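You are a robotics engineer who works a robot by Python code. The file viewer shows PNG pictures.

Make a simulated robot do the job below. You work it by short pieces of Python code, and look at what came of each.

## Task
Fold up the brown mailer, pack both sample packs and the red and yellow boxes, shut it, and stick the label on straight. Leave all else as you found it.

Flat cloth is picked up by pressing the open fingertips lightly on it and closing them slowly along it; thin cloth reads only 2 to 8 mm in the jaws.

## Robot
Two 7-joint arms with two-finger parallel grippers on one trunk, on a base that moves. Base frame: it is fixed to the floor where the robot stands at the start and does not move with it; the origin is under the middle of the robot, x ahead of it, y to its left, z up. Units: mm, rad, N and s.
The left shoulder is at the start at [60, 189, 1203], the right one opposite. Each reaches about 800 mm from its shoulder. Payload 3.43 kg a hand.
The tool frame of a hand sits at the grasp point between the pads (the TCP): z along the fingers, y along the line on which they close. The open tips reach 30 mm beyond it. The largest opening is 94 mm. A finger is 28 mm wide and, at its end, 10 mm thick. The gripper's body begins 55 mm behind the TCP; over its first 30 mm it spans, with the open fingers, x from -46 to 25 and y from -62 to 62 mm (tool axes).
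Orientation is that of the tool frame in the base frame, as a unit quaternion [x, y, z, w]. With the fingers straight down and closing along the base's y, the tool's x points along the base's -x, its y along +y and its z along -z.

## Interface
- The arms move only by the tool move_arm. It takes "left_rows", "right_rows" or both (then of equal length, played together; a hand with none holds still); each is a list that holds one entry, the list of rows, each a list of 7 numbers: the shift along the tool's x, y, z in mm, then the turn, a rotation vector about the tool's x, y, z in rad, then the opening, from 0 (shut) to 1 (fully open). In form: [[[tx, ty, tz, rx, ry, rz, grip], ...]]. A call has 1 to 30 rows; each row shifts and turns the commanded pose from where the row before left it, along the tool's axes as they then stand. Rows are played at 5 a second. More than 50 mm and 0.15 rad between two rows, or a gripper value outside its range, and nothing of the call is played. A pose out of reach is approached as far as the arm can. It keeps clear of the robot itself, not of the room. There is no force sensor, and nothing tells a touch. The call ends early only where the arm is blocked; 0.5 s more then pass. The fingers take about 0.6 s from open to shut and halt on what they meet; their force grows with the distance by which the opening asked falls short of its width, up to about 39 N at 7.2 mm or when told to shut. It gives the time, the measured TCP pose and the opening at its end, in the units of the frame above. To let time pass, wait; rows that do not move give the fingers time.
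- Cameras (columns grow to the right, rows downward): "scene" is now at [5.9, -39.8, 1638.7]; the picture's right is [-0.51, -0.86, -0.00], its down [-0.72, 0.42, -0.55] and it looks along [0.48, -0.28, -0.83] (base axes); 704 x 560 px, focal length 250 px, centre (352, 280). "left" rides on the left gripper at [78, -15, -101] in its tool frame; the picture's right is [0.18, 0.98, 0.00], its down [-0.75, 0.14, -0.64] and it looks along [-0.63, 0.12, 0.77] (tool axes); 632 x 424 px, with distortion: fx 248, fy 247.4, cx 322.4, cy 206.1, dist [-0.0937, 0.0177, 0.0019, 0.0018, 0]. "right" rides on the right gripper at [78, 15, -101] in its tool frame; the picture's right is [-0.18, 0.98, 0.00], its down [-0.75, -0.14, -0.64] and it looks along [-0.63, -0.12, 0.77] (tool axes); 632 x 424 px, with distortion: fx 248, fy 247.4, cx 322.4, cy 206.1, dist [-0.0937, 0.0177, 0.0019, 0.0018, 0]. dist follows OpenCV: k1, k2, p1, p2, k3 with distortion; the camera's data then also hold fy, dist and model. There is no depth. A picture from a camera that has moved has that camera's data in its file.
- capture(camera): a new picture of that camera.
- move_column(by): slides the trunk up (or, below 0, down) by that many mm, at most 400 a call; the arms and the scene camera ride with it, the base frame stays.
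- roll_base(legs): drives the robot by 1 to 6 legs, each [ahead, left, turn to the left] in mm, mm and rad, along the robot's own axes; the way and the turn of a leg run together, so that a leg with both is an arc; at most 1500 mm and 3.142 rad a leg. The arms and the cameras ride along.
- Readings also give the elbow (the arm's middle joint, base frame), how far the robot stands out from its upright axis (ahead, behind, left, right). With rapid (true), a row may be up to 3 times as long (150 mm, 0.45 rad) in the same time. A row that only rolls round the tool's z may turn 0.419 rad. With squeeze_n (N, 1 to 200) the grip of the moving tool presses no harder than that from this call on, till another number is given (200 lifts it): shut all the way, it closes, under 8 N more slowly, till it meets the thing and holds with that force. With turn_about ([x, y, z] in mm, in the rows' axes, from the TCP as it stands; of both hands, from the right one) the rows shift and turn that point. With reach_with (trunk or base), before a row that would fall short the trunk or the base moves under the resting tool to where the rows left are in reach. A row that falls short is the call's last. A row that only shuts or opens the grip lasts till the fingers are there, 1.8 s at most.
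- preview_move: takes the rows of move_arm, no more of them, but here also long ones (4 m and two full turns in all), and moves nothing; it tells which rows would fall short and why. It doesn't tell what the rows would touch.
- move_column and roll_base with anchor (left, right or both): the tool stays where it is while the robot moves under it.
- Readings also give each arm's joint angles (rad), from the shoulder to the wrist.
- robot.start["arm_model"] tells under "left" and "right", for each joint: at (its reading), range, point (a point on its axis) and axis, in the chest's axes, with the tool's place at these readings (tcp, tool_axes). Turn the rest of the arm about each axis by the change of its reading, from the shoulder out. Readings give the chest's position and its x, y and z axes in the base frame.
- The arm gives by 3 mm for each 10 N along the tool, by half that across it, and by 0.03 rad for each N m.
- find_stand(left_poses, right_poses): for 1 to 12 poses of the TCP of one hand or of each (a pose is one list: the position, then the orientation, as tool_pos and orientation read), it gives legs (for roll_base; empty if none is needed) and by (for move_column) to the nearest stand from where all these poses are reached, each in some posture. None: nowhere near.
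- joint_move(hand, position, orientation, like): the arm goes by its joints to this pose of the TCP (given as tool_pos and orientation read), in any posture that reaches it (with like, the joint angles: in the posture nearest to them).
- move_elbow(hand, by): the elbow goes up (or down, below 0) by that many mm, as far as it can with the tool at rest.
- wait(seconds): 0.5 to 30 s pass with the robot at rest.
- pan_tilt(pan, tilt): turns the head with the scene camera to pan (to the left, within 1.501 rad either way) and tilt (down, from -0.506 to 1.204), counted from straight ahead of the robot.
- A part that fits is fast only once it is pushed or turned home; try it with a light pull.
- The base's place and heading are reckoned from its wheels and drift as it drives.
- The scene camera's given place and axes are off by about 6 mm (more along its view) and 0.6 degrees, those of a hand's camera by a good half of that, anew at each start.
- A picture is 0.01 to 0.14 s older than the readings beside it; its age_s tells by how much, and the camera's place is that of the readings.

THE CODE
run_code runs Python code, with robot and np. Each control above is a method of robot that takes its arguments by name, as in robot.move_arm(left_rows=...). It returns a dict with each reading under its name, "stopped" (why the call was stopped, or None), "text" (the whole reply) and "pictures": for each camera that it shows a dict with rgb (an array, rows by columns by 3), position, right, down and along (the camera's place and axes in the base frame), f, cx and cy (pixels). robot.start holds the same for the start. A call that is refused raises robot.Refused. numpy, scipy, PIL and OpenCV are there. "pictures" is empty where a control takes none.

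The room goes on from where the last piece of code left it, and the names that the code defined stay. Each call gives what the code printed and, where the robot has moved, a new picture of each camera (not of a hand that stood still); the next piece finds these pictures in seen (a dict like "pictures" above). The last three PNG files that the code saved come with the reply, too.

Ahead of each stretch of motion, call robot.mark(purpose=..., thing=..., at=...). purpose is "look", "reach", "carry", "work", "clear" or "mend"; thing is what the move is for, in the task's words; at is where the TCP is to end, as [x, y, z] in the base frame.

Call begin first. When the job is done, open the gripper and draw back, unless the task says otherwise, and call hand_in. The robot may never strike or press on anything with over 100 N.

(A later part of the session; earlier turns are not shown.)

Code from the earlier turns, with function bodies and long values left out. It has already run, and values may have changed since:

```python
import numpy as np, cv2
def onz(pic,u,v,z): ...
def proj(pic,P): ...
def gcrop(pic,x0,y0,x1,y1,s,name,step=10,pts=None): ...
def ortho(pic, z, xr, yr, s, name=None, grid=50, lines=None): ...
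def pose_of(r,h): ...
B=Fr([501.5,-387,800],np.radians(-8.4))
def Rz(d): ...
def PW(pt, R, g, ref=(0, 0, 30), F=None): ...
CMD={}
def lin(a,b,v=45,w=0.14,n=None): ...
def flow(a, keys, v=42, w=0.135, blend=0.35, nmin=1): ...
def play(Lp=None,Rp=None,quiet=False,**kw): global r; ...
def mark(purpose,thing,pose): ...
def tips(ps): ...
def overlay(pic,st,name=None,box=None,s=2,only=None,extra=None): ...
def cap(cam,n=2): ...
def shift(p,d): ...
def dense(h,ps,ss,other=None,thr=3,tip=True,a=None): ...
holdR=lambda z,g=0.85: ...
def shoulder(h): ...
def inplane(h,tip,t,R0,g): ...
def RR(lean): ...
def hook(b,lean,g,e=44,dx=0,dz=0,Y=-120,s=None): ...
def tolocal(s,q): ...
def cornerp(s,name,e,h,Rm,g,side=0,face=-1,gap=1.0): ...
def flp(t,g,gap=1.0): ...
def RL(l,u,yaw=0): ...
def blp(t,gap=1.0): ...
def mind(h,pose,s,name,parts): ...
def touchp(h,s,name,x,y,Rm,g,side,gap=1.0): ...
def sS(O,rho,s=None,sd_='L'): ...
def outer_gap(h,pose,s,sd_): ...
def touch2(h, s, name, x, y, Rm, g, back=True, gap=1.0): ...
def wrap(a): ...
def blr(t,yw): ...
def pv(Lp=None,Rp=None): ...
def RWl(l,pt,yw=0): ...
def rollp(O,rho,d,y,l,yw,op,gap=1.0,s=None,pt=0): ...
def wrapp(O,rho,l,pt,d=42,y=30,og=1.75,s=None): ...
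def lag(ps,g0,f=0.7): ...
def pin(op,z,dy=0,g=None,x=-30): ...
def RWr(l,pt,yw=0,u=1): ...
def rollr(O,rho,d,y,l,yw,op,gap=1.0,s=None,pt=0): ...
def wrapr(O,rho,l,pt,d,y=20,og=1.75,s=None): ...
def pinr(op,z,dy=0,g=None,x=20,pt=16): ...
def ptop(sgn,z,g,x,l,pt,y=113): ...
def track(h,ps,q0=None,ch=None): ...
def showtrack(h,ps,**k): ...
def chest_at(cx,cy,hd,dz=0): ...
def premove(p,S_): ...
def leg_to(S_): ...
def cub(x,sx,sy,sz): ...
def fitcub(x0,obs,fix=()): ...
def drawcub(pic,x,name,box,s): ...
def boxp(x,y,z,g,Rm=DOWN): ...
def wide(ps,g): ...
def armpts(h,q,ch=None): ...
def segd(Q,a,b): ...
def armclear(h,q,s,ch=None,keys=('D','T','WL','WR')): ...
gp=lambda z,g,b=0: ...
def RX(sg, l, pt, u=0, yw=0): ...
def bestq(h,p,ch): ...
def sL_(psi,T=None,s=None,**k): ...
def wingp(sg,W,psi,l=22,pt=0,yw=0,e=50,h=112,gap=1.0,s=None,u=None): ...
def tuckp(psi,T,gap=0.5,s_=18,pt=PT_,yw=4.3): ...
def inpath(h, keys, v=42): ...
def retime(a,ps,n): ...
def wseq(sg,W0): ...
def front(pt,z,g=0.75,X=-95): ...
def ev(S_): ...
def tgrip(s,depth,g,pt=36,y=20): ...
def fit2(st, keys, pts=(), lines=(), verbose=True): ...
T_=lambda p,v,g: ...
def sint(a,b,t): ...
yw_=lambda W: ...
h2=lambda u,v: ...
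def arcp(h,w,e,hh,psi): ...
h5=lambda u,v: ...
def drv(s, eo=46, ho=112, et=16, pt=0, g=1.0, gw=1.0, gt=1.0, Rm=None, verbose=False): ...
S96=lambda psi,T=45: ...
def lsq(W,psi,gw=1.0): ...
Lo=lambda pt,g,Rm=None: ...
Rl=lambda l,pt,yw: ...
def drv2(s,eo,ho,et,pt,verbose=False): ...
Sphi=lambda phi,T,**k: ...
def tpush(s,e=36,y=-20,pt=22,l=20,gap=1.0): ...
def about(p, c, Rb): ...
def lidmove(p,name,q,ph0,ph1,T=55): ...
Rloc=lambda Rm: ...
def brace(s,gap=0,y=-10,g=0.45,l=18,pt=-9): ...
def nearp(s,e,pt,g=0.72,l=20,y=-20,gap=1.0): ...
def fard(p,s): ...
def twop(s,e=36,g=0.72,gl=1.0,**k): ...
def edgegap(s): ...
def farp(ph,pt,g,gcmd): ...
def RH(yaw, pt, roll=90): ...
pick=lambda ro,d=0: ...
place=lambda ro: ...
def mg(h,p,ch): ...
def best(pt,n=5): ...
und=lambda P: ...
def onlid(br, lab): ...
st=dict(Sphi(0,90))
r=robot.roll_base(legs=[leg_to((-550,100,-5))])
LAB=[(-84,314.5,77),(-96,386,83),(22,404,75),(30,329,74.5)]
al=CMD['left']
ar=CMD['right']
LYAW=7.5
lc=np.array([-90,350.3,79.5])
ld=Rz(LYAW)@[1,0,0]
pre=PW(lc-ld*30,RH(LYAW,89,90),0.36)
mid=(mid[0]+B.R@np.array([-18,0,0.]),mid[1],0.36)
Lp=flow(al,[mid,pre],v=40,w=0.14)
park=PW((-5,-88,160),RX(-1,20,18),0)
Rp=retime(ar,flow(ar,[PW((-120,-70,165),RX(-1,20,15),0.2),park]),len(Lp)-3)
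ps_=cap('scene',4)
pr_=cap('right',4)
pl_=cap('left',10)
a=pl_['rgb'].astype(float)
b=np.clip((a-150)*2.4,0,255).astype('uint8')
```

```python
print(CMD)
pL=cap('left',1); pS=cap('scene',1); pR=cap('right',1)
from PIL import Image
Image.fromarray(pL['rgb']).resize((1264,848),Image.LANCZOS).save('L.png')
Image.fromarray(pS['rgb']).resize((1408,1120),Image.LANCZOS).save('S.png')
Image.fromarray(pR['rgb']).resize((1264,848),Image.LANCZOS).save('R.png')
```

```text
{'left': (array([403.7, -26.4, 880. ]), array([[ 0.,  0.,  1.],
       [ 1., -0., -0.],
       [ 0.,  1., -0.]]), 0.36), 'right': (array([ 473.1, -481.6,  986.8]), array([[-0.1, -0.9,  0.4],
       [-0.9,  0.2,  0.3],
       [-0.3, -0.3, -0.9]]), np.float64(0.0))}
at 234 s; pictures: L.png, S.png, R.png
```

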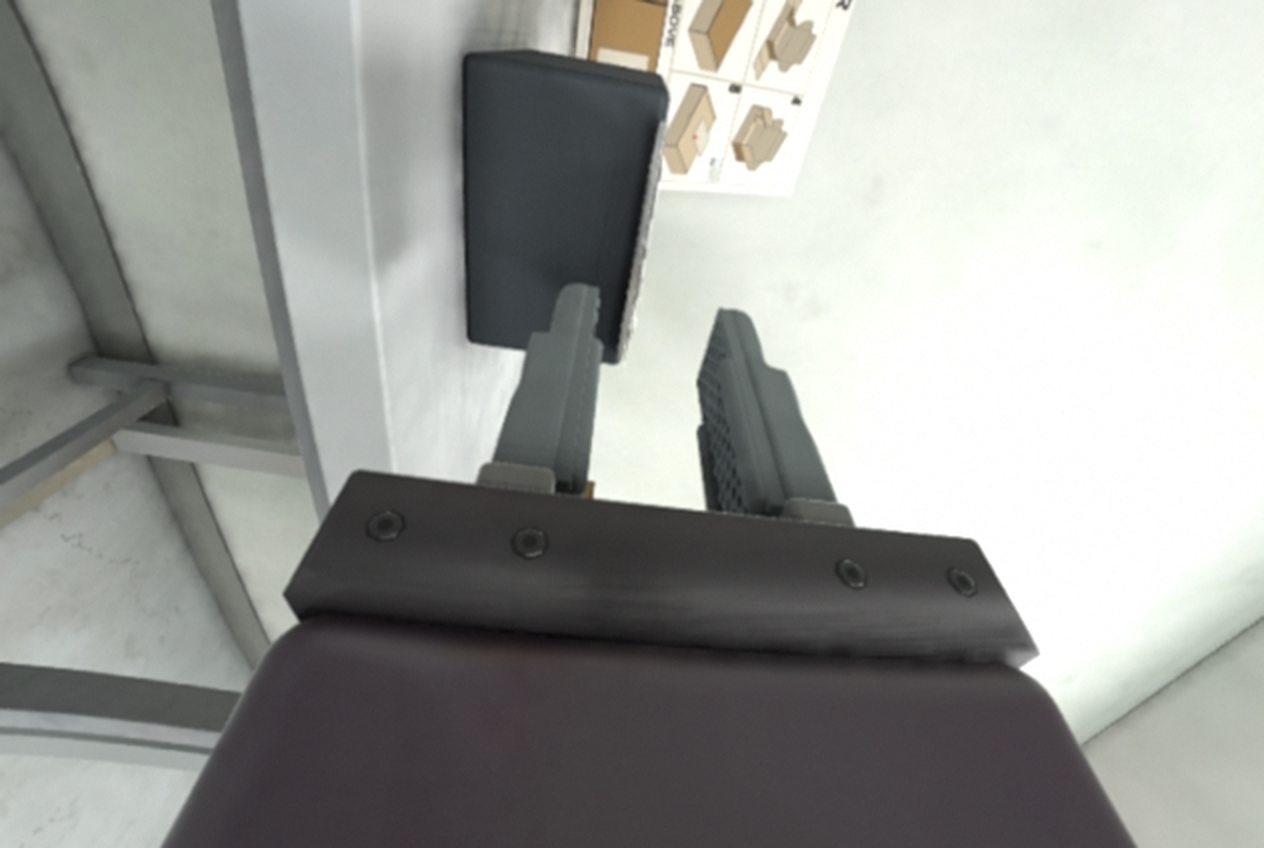

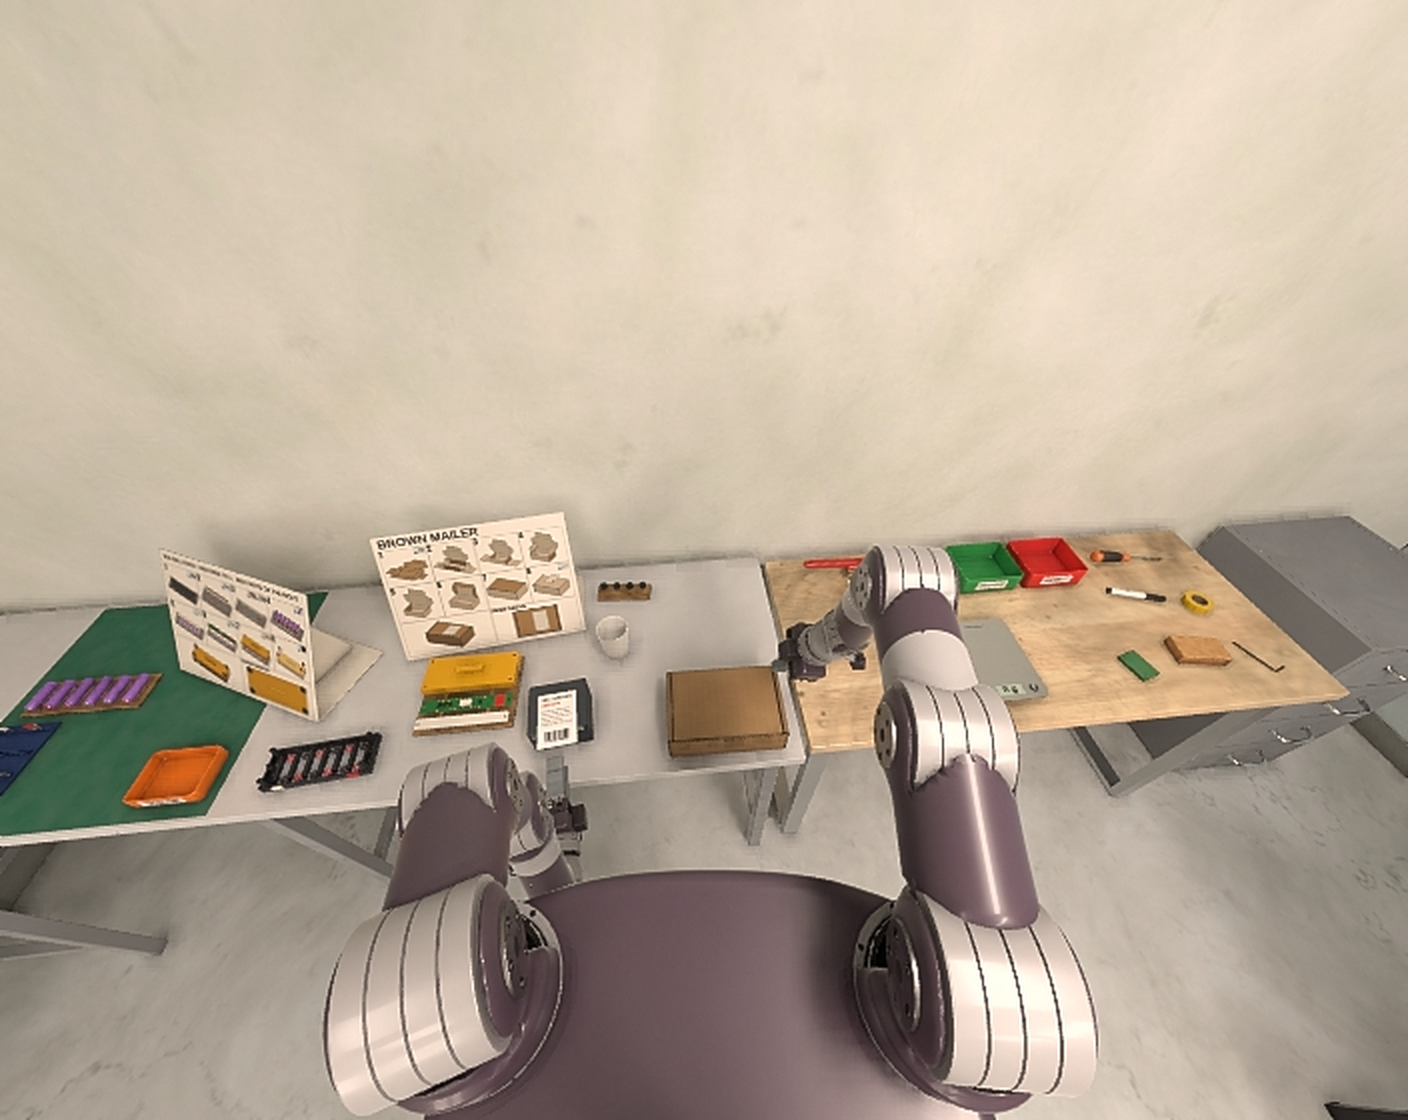

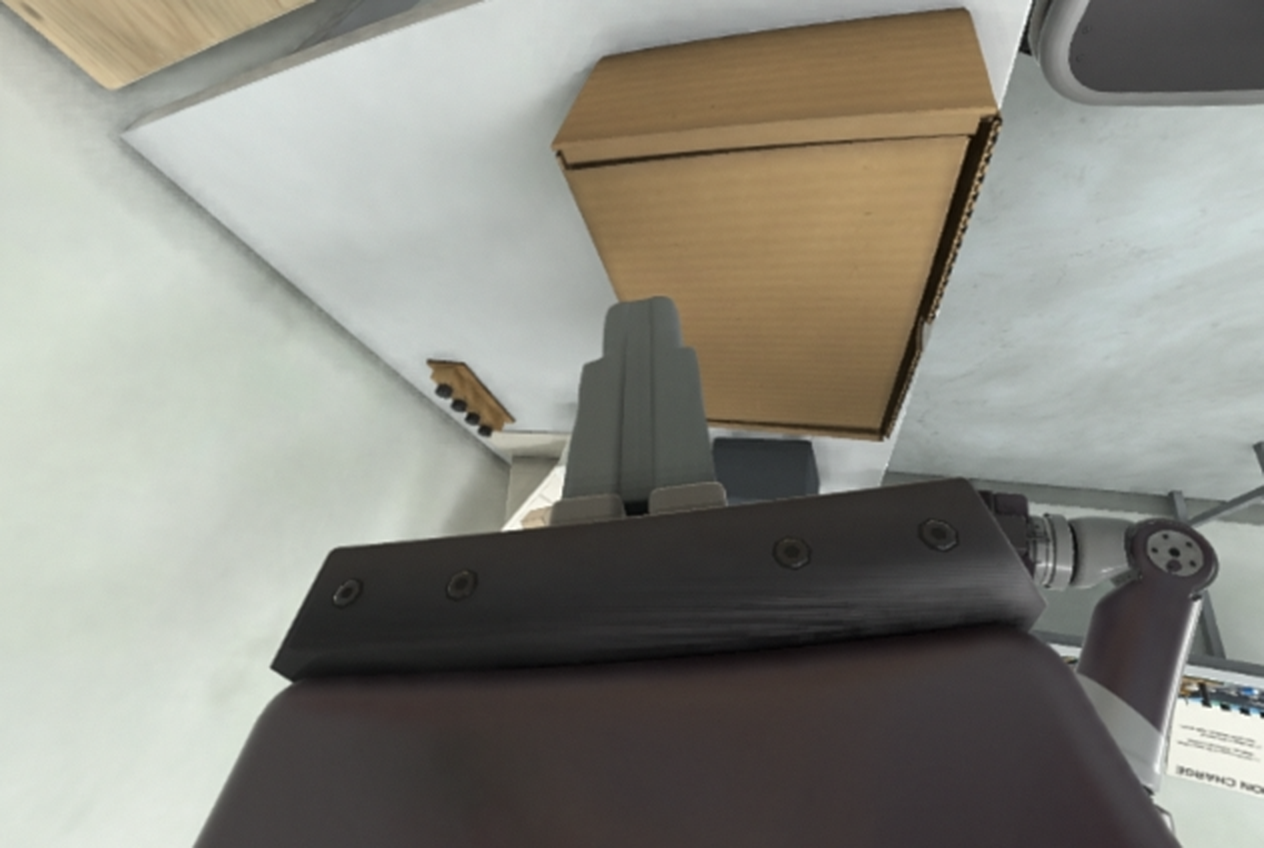

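```python
pL=cap('left',4); pS=cap('scene',4)
gcrop(pL,270,10,390,200,6,'a.png',10)
gcrop(pS,250,325,310,395,14,'b.png',5)
pb=B.pic(pL)
print(pb['position'])
for z in (70,73,76,79.5):
    print(z,[np.round(proj(pb,np.array([[x,y,z]]))[0],1) for x,y in [(-84,314.5),(-96,386),(22,404),(30,329)]])
print(LAB, lc, ld, LYAW)
ortho(B.pic(pS),73,(-140,80),(280,440),5,'c.png',20)
```

```text
[-258.6  407.6   63.4]
70 [array([306.5, 187.2]), array([323.6,  95.8]), array([325.3,  60.6]), array([312.8, 130.7])]
73 [array([310.2, 187.8]), array([328.4,  96.7]), array([328.2,  61.2]), array([315.3, 131.1])]
76 [array([313.9, 188.4]), array([333.2,  97.6]), array([331.1,  61.8]), array([317.9, 131.6])]
79.5 [array([318.3, 189.1]), array([338.7,  98.7]), array([334.6,  62.5]), array([320.8, 132.1])]
[(-84, 314.5, 77), (-96, 386, 83), (22, 404, 75), (30, 329, 74.5)] [-90.  350.3  79.5] [1.  0.1 0. ] 7.5
at 234 s; pictures: a.png, b.png, c.png
```

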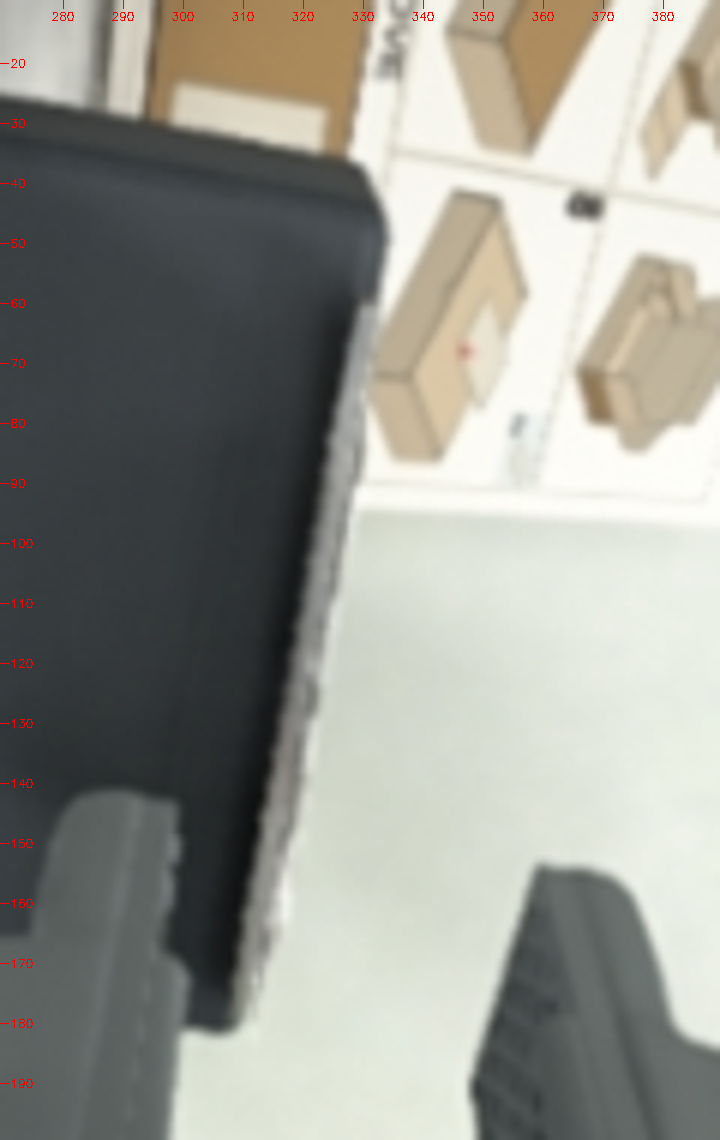

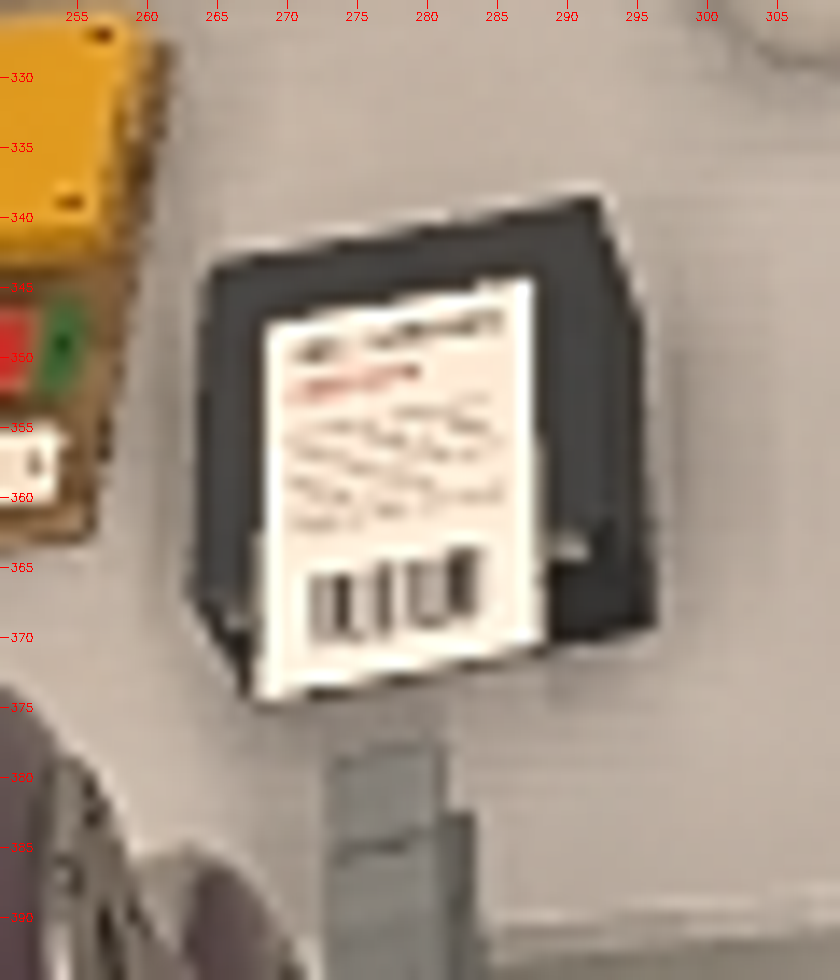

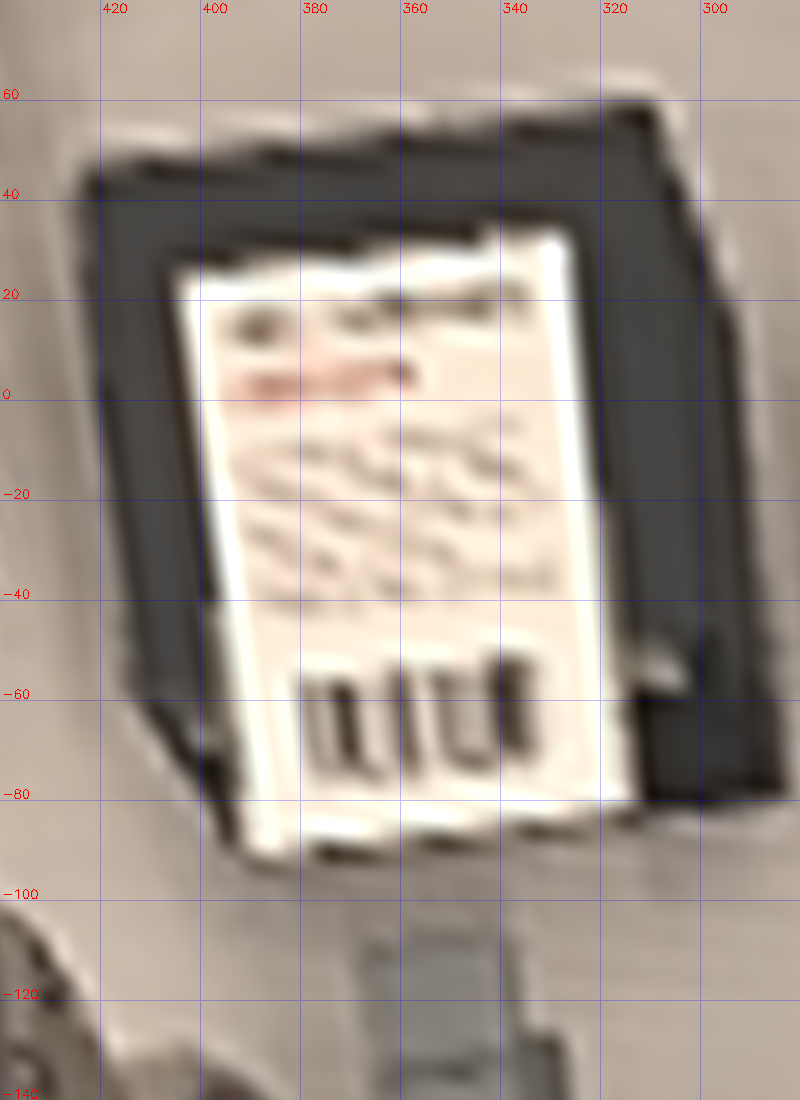

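```python
lc=np.array([-87.,351.5,74.])
g1=PW(lc+np.array(ld)*19,RH(7.3,89.5,90),0.30)
Lp=lin(CMD['left'],g1,n=4)
print(tips(Lp)); print(pv(Lp))
mark('reach','label',g1)
play(Lp)
pL=cap('left',3); pS=cap('scene',3)
gcrop(pL,250,10,400,260,4,'a.png',10)
ortho(B.pic(pS),73,(-140,80),(280,440),5,'c.png',20)
```

```text
[[-106.8  348.3   78.1]
 [ -94.   350.2   76.7]
 [ -81.1  352.1   75.4]
 [ -68.2  354.    74. ]]
every row is in reach
left tip [-66.7 354.1  73.2] err [ 1.4 -0.  -0.9] rot [ 0.1 -0.1  0.2] w 28.1 q [0.314, 2.023, 0.599, 0.7, -0.094, -1.745, -1.588]
right tip [ -3.6 -88.1 159.6] err [ 1.6 -0.  -0.3] rot [-0.1  0.3  0.3] w 0.2 q [0.077, 1.328, -0.007, 1.489, -1.721, -0.384, 0.101]
t 235.2 chest z 1371.5 stopped None
at 235 s; pictures: scene, left, a.png, c.png
```

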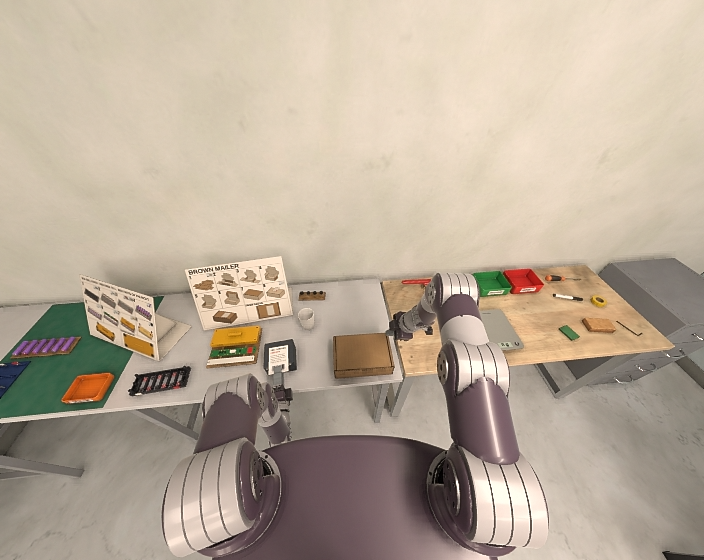

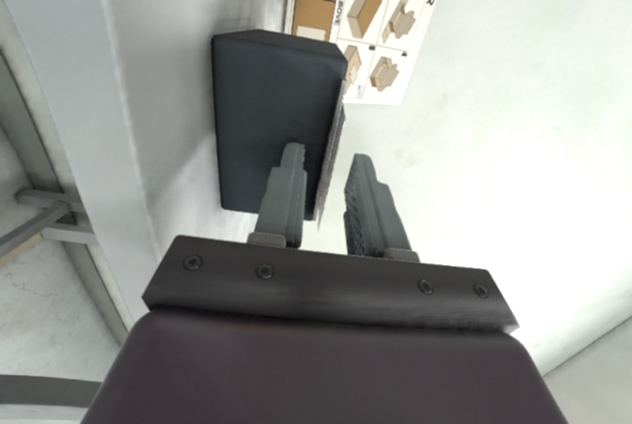

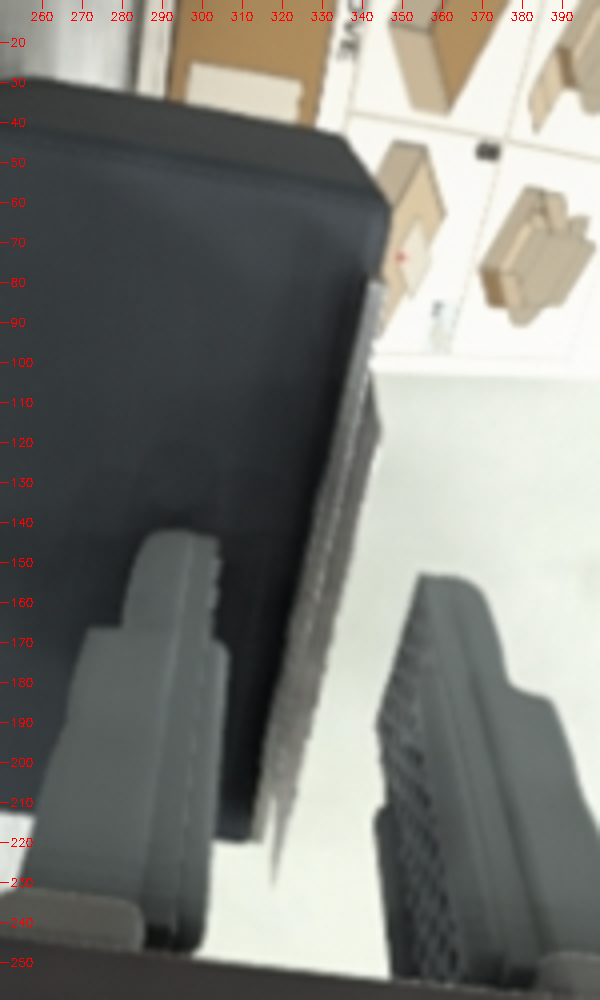

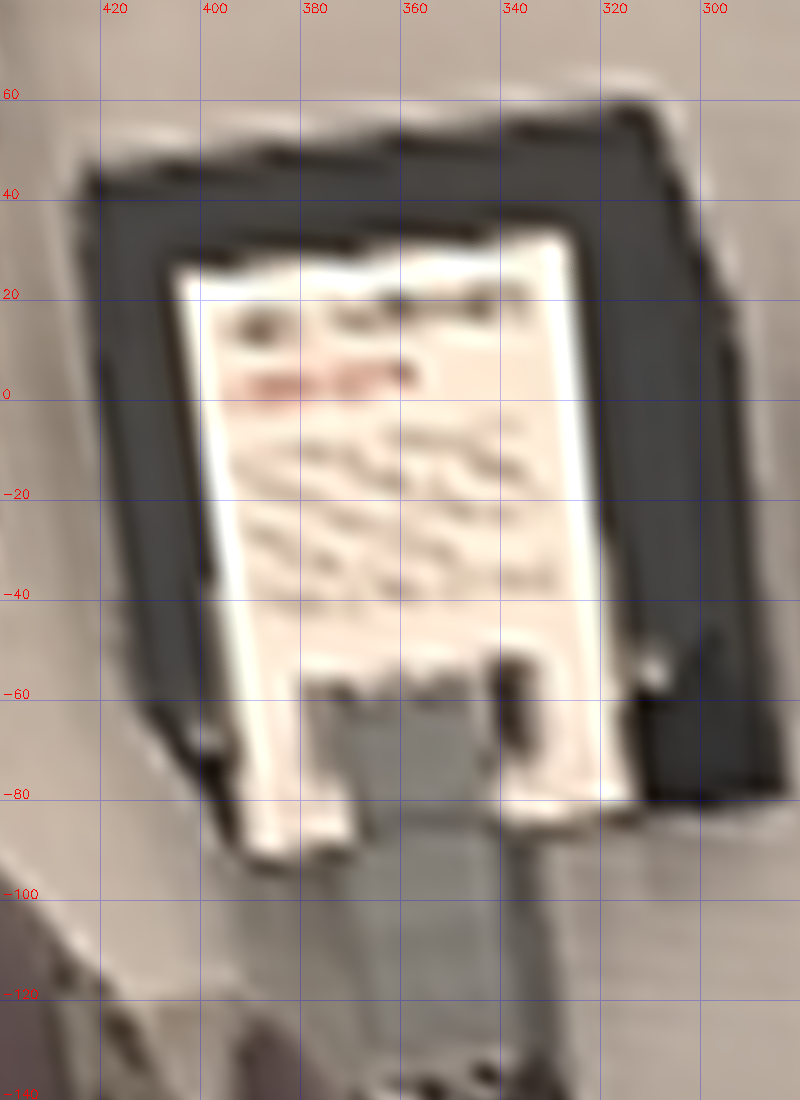

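```python
pb=B.pic(pL)
def ray(pb,u,v):
    a=onz(pb,u,v,pb['position'][2]+10);d=a-pb['position'];return d/np.linalg.norm(d)
for (u,v,Y) in [(345,118,388),(318,231,314)]:
    d=ray(pb,u,v); t=(Y-pb['position'][1])/d[1]; print(pb['position']+t*d)
g2=(g1[0],g1[1],0.0)
mark('work','label',g2)
play([(g1[0],g1[1],0.15),g2,g2],squeeze_n=200)
pL=cap('left',3); pS=cap('scene',3)
gcrop(pL,250,10,400,260,4,'a.png',10)
ortho(B.pic(pS),73,(-140,80),(280,440),5,'c.png',20)
```

```text
Traceback (most recent call last):
  File "code2", line 12, in onz
    o,d=ray(pic,u,v); return o+d*(z-o[2])/d[2]
        ~~~^^^^^^^^^
  File "code230", line 3, in ray
    a=onz(pb,u,v,pb['position'][2]+10);d=a-pb['position'];return d/np.linalg.norm(d)
  File "code2", line 12, in onz
    o,d=ray(pic,u,v); return o+d*(z-o[2])/d[2]
        ~~~^^^^^^^^^
  File "code230", line 3, in ray
    a=onz(pb,u,v,pb['position'][2]+10);d=a-pb['position'];return d/np.linalg.norm(d)
RecursionError: maximum recursion depth exceeded
at 235 s; pictures: none, as the robot has not moved
```

```python
def ray(pic,u,v):
    f=pic['f'];fy=pic.get('fy',f)
    if 'dist' in pic:
        K=np.array([[f,0,pic['cx']],[0,fy,pic['cy']],[0,0,1.]])
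        p=cv2.undistortPointsIter(np.array([[[u,v]]],float),K,np.array(pic['dist'],float),None,None,(cv2.TERM_CRITERIA_COUNT|cv2.TERM_CRITERIA_EPS,100,1e-9))[0,0]
    else: p=np.array([(u-pic['cx'])/f,(v-pic['cy'])/fy])
    d=np.array(pic['along'])+p[0]*np.array(pic['right'])+p[1]*np.array(pic['down'])
    return np.array(pic['position'],float),d/np.linalg.norm(d)
pb=B.pic(pL)
for (u_,v_,Y_) in [(345,118,388),(318,231,314)]:
    o_,d_=ray(pb,u_,v_); print(o_+d_*(Y_-o_[1])/d_[1])
gB=(g1[0],g1[1],0.0)
mark('work','label',gB)
play([(g1[0],g1[1],0.15),gB,gB],squeeze_n=200)
pL=cap('left',3); pS=cap('scene',3)
gcrop(pL,250,10,400,260,4,'a.png',10)
ortho(B.pic(pS),73,(-140,80),(280,440),5,'c.png',20)
```

```text
[-70.5 388.   75.4]
[-75.4 314.   73.9]
left tip [-68.  353.9  76.2] err [ 0.1 -0.2  1.8] rot [ 0.1 -0.7  0.2] w 0.0 q [0.316, 2.025, 0.597, 0.696, -0.098, -1.752, -1.588]
right tip [ -3.5 -89.  159.5] err [ 1.6 -1.  -0.4] rot [-0.1  0.2  0.1] w 0.2 q [0.075, 1.33, -0.009, 1.487, -1.726, -0.384, 0.106]
t 236.4 chest z 1370.7 stopped None
at 236 s; pictures: scene, left, a.png, c.png
```

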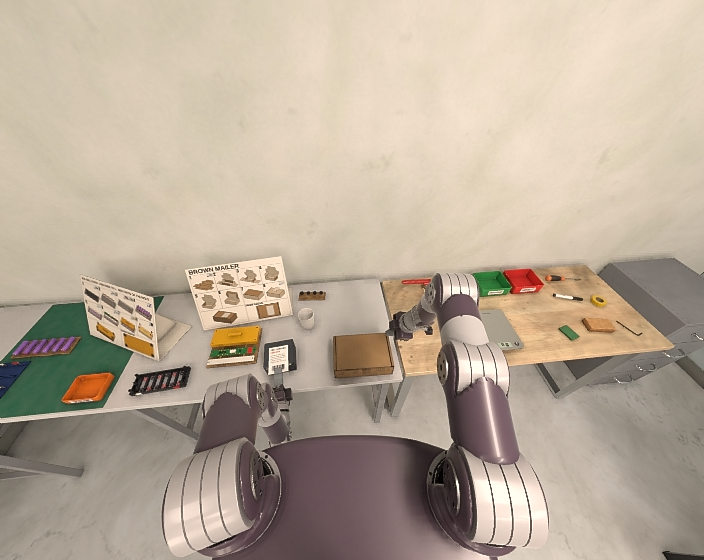

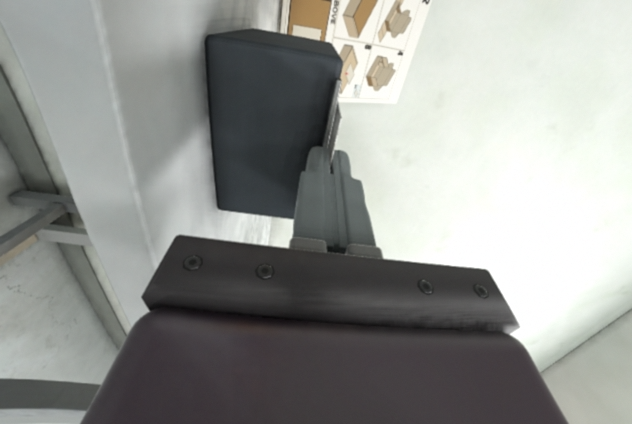

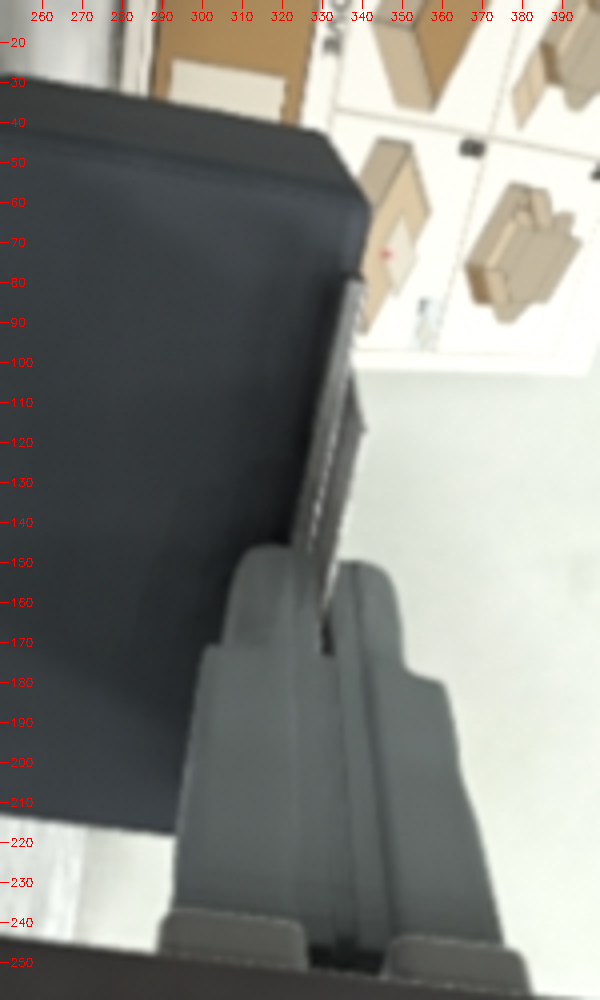

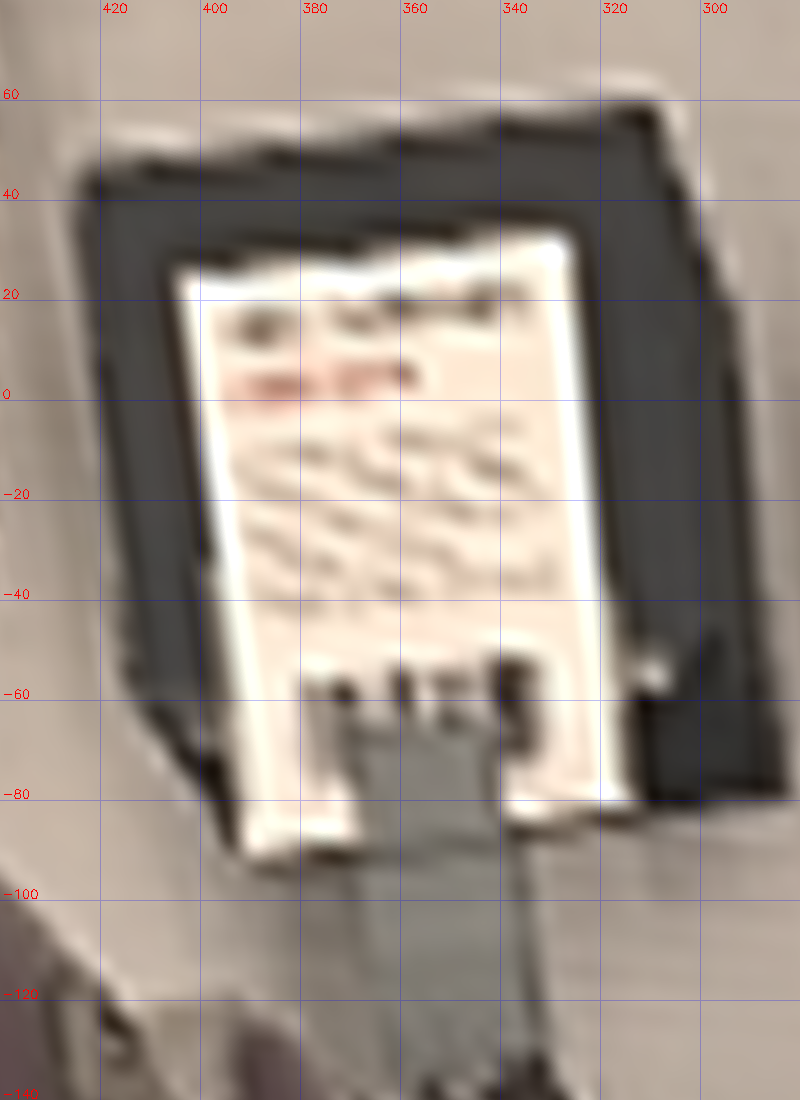

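```python
def rel(a,up,back,dp=0):
    p_=shift(a,np.array([0,0,up])-np.array(ld)*back)
    return p_
k1=rel(gB,8,3)
mark('work','label',k1)
play(lin(gB,k1,n=3))
pL=cap('left',3); pS=cap('scene',3)
gcrop(pL,250,10,400,260,4,'a.png',10)
ortho(B.pic(pS),73,(-140,80),(280,440),5,'c.png',20)
```

```text
left tip [-71.3 353.4  80.1] err [-0.1 -0.3 -1.9] rot [-0.1  0.1  0.2] w 0.0 q [0.316, 1.972, 0.639, 0.742, -0.096, -1.772, -1.592]
right tip [ -3.5 -88.7 159.7] err [ 1.7 -0.6 -0.2] rot [-0.1  0.3  0.3] w 0.2 q [0.077, 1.328, -0.007, 1.489, -1.723, -0.384, 0.103]
t 237.5 chest z 1372.4 stopped None
at 237 s; pictures: scene, left, a.png, c.png
```

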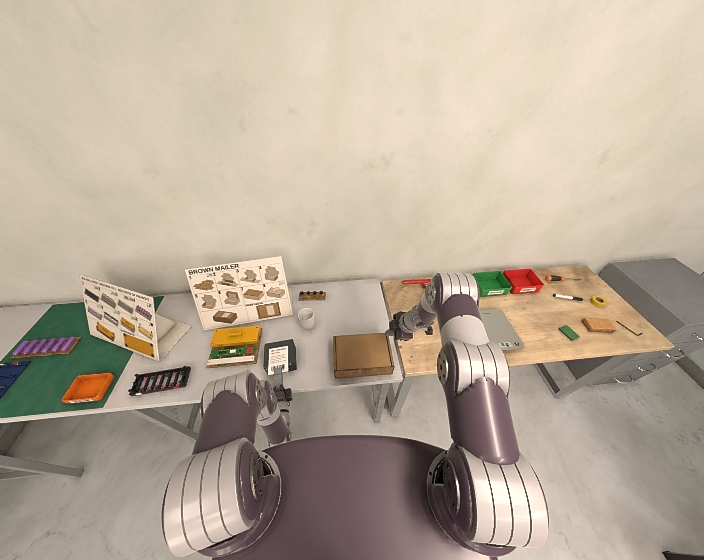

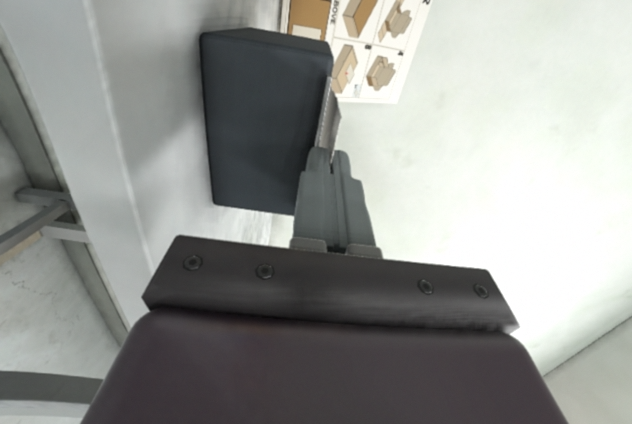

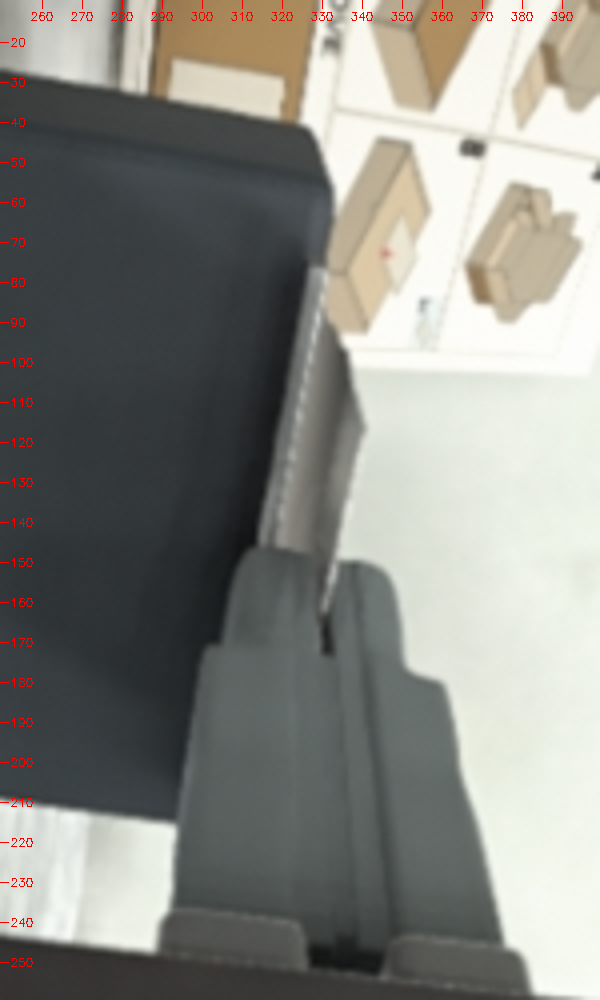

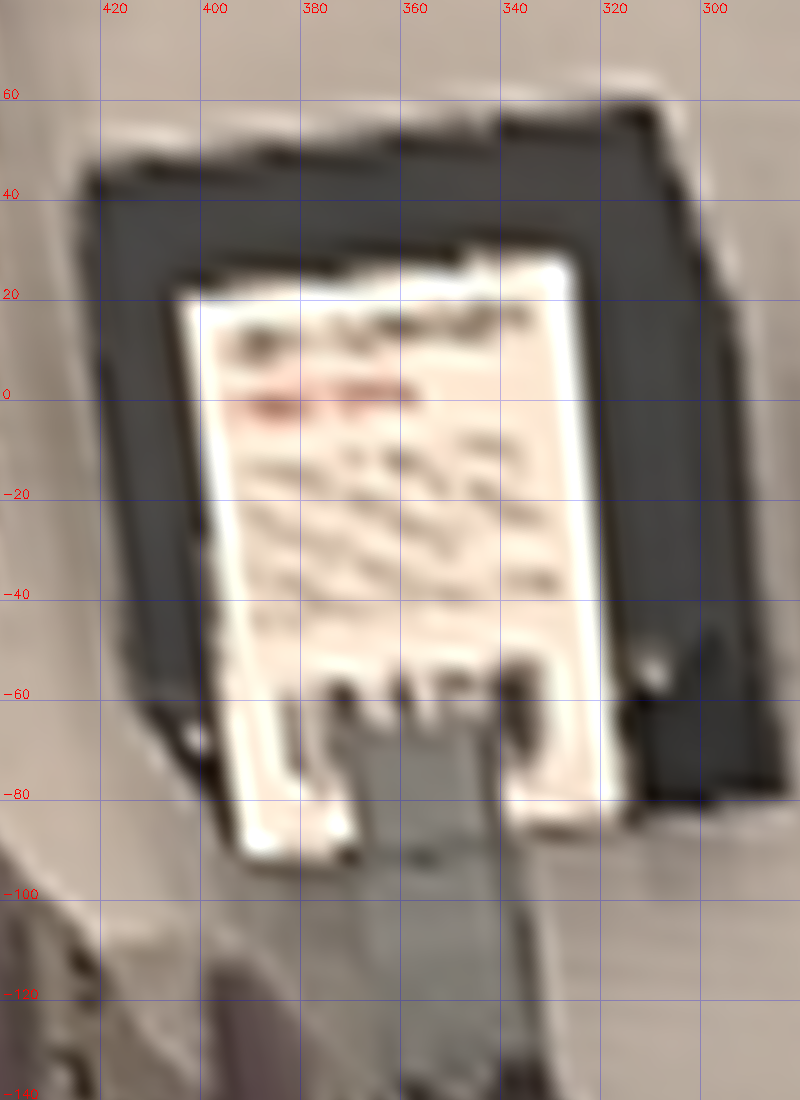

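```python
k2=rel(gB,45,14)
Lp=lin(k1,k2,n=4)
print(pv(Lp))
mark('carry','label',k2)
play(Lp)
pL=cap('left',3); pS=cap('scene',3); pR=cap('right',3)
gcrop(pL,200,0,400,260,4,'a.png',10)
ortho(B.pic(pS),110,(-140,80),(280,440),5,'c.png',20)
```

```text
every row is in reach
left tip [-82.  352.1 116.4] err [ 0.  -0.2 -2.5] rot [0.1 0.2 0.3] w 0.0 q [0.318, 1.772, 0.784, 0.908, -0.099, -1.88, -1.604]
right tip [ -3.4 -88.6 159.5] err [ 1.8 -0.6 -0.4] rot [-0.1  0.3  0.3] w 0.2 q [0.077, 1.328, -0.007, 1.489, -1.723, -0.384, 0.101]
t 238.6 chest z 1372.4 stopped None
at 239 s; pictures: scene, left, a.png, c.png
```

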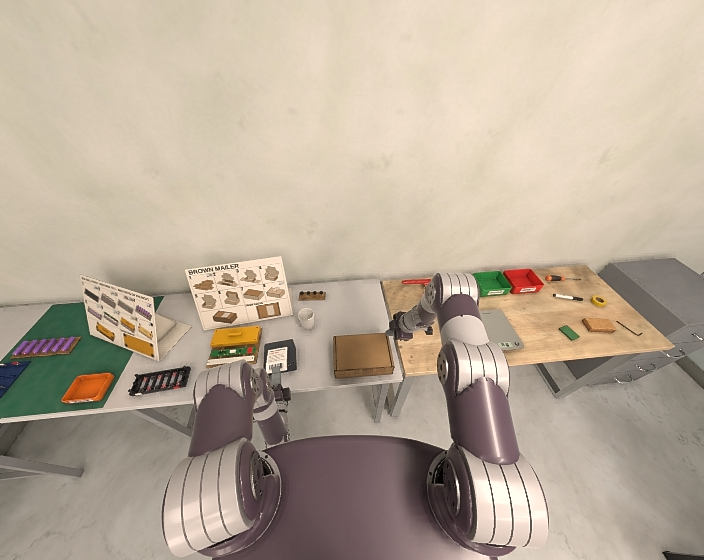

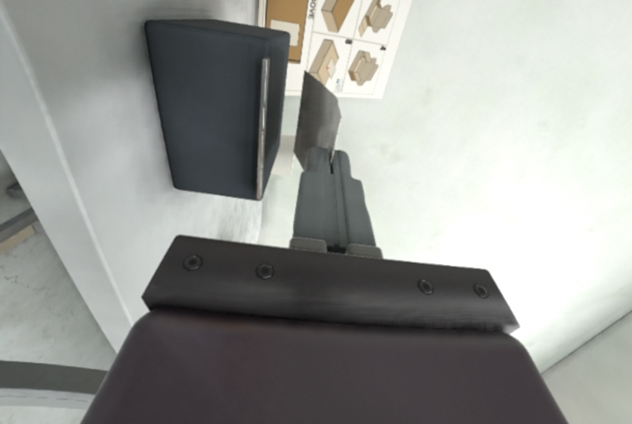

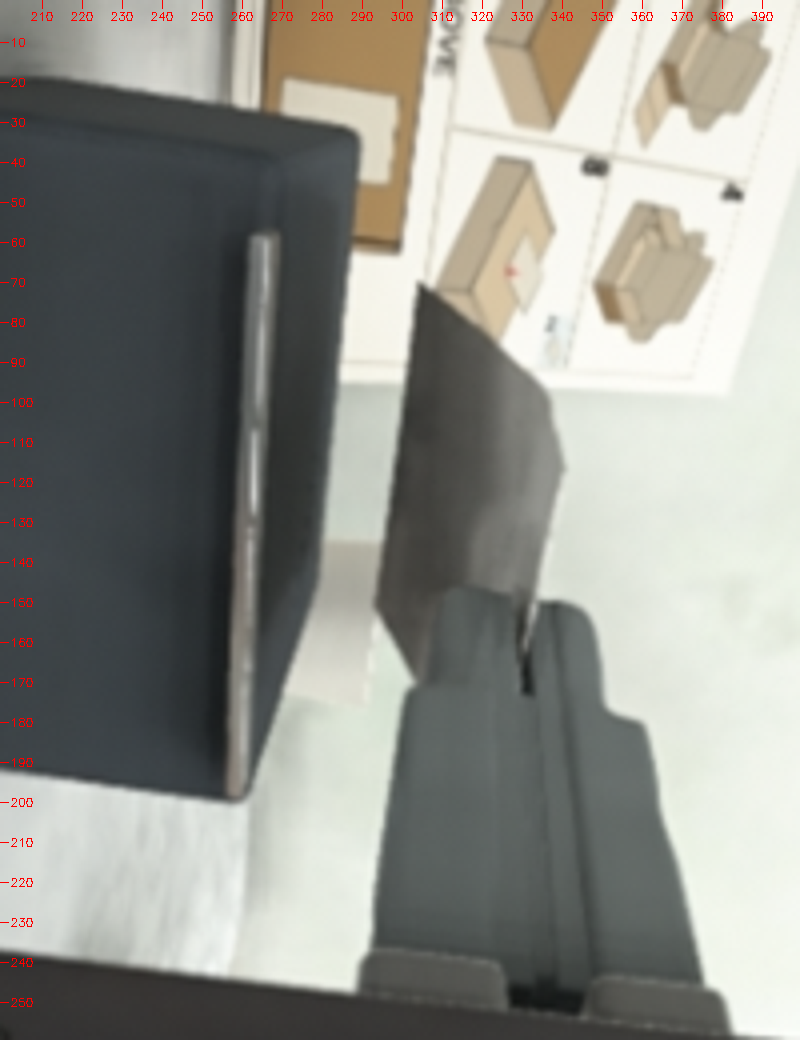

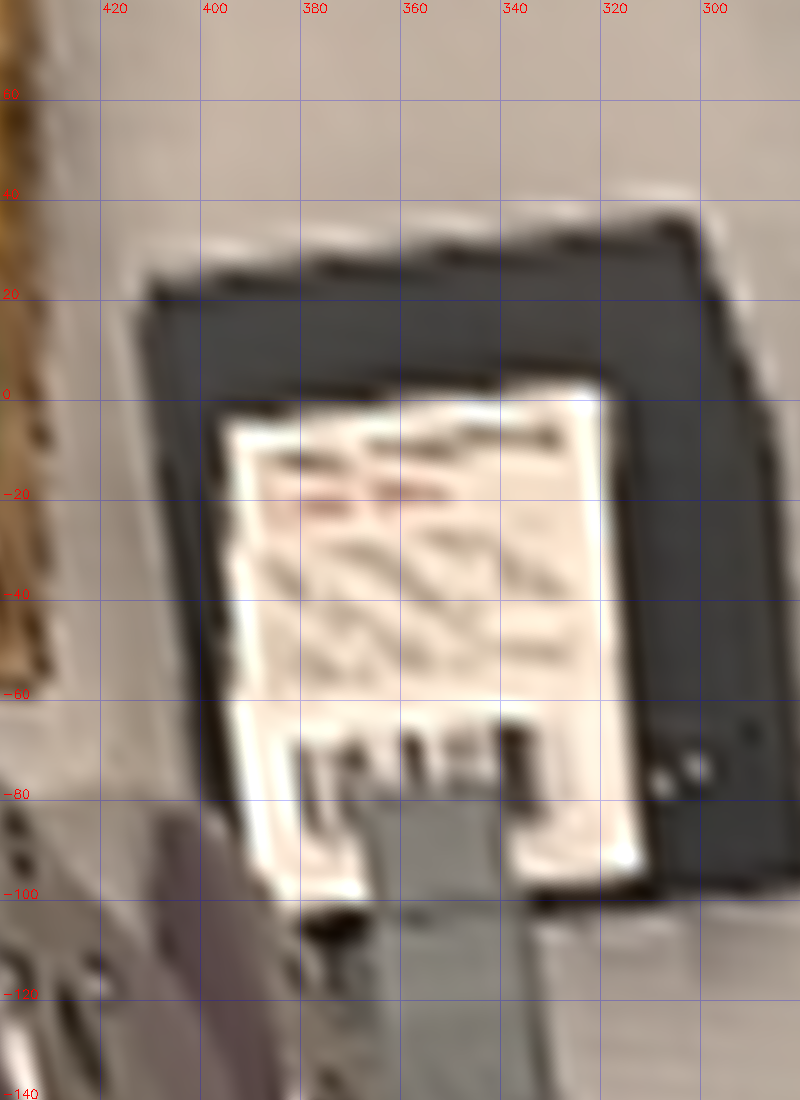

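```python
pose=pose_of(r,'left'); print(pose[0])
def intool(pic,pose,u,v,x=None,y=None):
    o,d=ray(pic,u,v);o=pose[1].T@(o-pose[0]);d=pose[1].T@d
    t=(x-o[0])/d[0] if x is not None else (y-o[1])/d[1]
    return o+t*d
gcrop(pL,280,60,360,180,9,'a.png',5)
for xl in (34,36,38,40):
    print(xl,[np.round(intool(pL,pose,u,v,x=xl),1) for u,v in [(340.5,117),(337,98),(304,70)]], np.round(intool(pL,pose,293,151,x=xl-76),1))
# scene corners
gcrop(pS,255,335,300,385,18,'b.png',5)
```

```text
[441.8 -26.3 916.8]
34 [array([34. ,  2. , 29.2]), array([34.,  2., 64.]), array([ 34. , -23.1, 130.6])] [-42.  -22.8 126.1]
36 [array([36. ,  1.1, 23.4]), array([36. ,  1.1, 56.5]), array([ 36. , -22.8, 120.2])] [-40.  -22.7 122.3]
38 [array([38. ,  0.3, 17.5]), array([38. ,  0.3, 49.1]), array([ 38. , -22.6, 109.7])] [-38.  -22.6 118.6]
40 [array([40. , -0.6, 11.6]), array([40. , -0.6, 41.6]), array([ 40. , -22.3,  99.2])] [-36.  -22.5 114.8]
at 239 s; pictures: a.png, b.png
```

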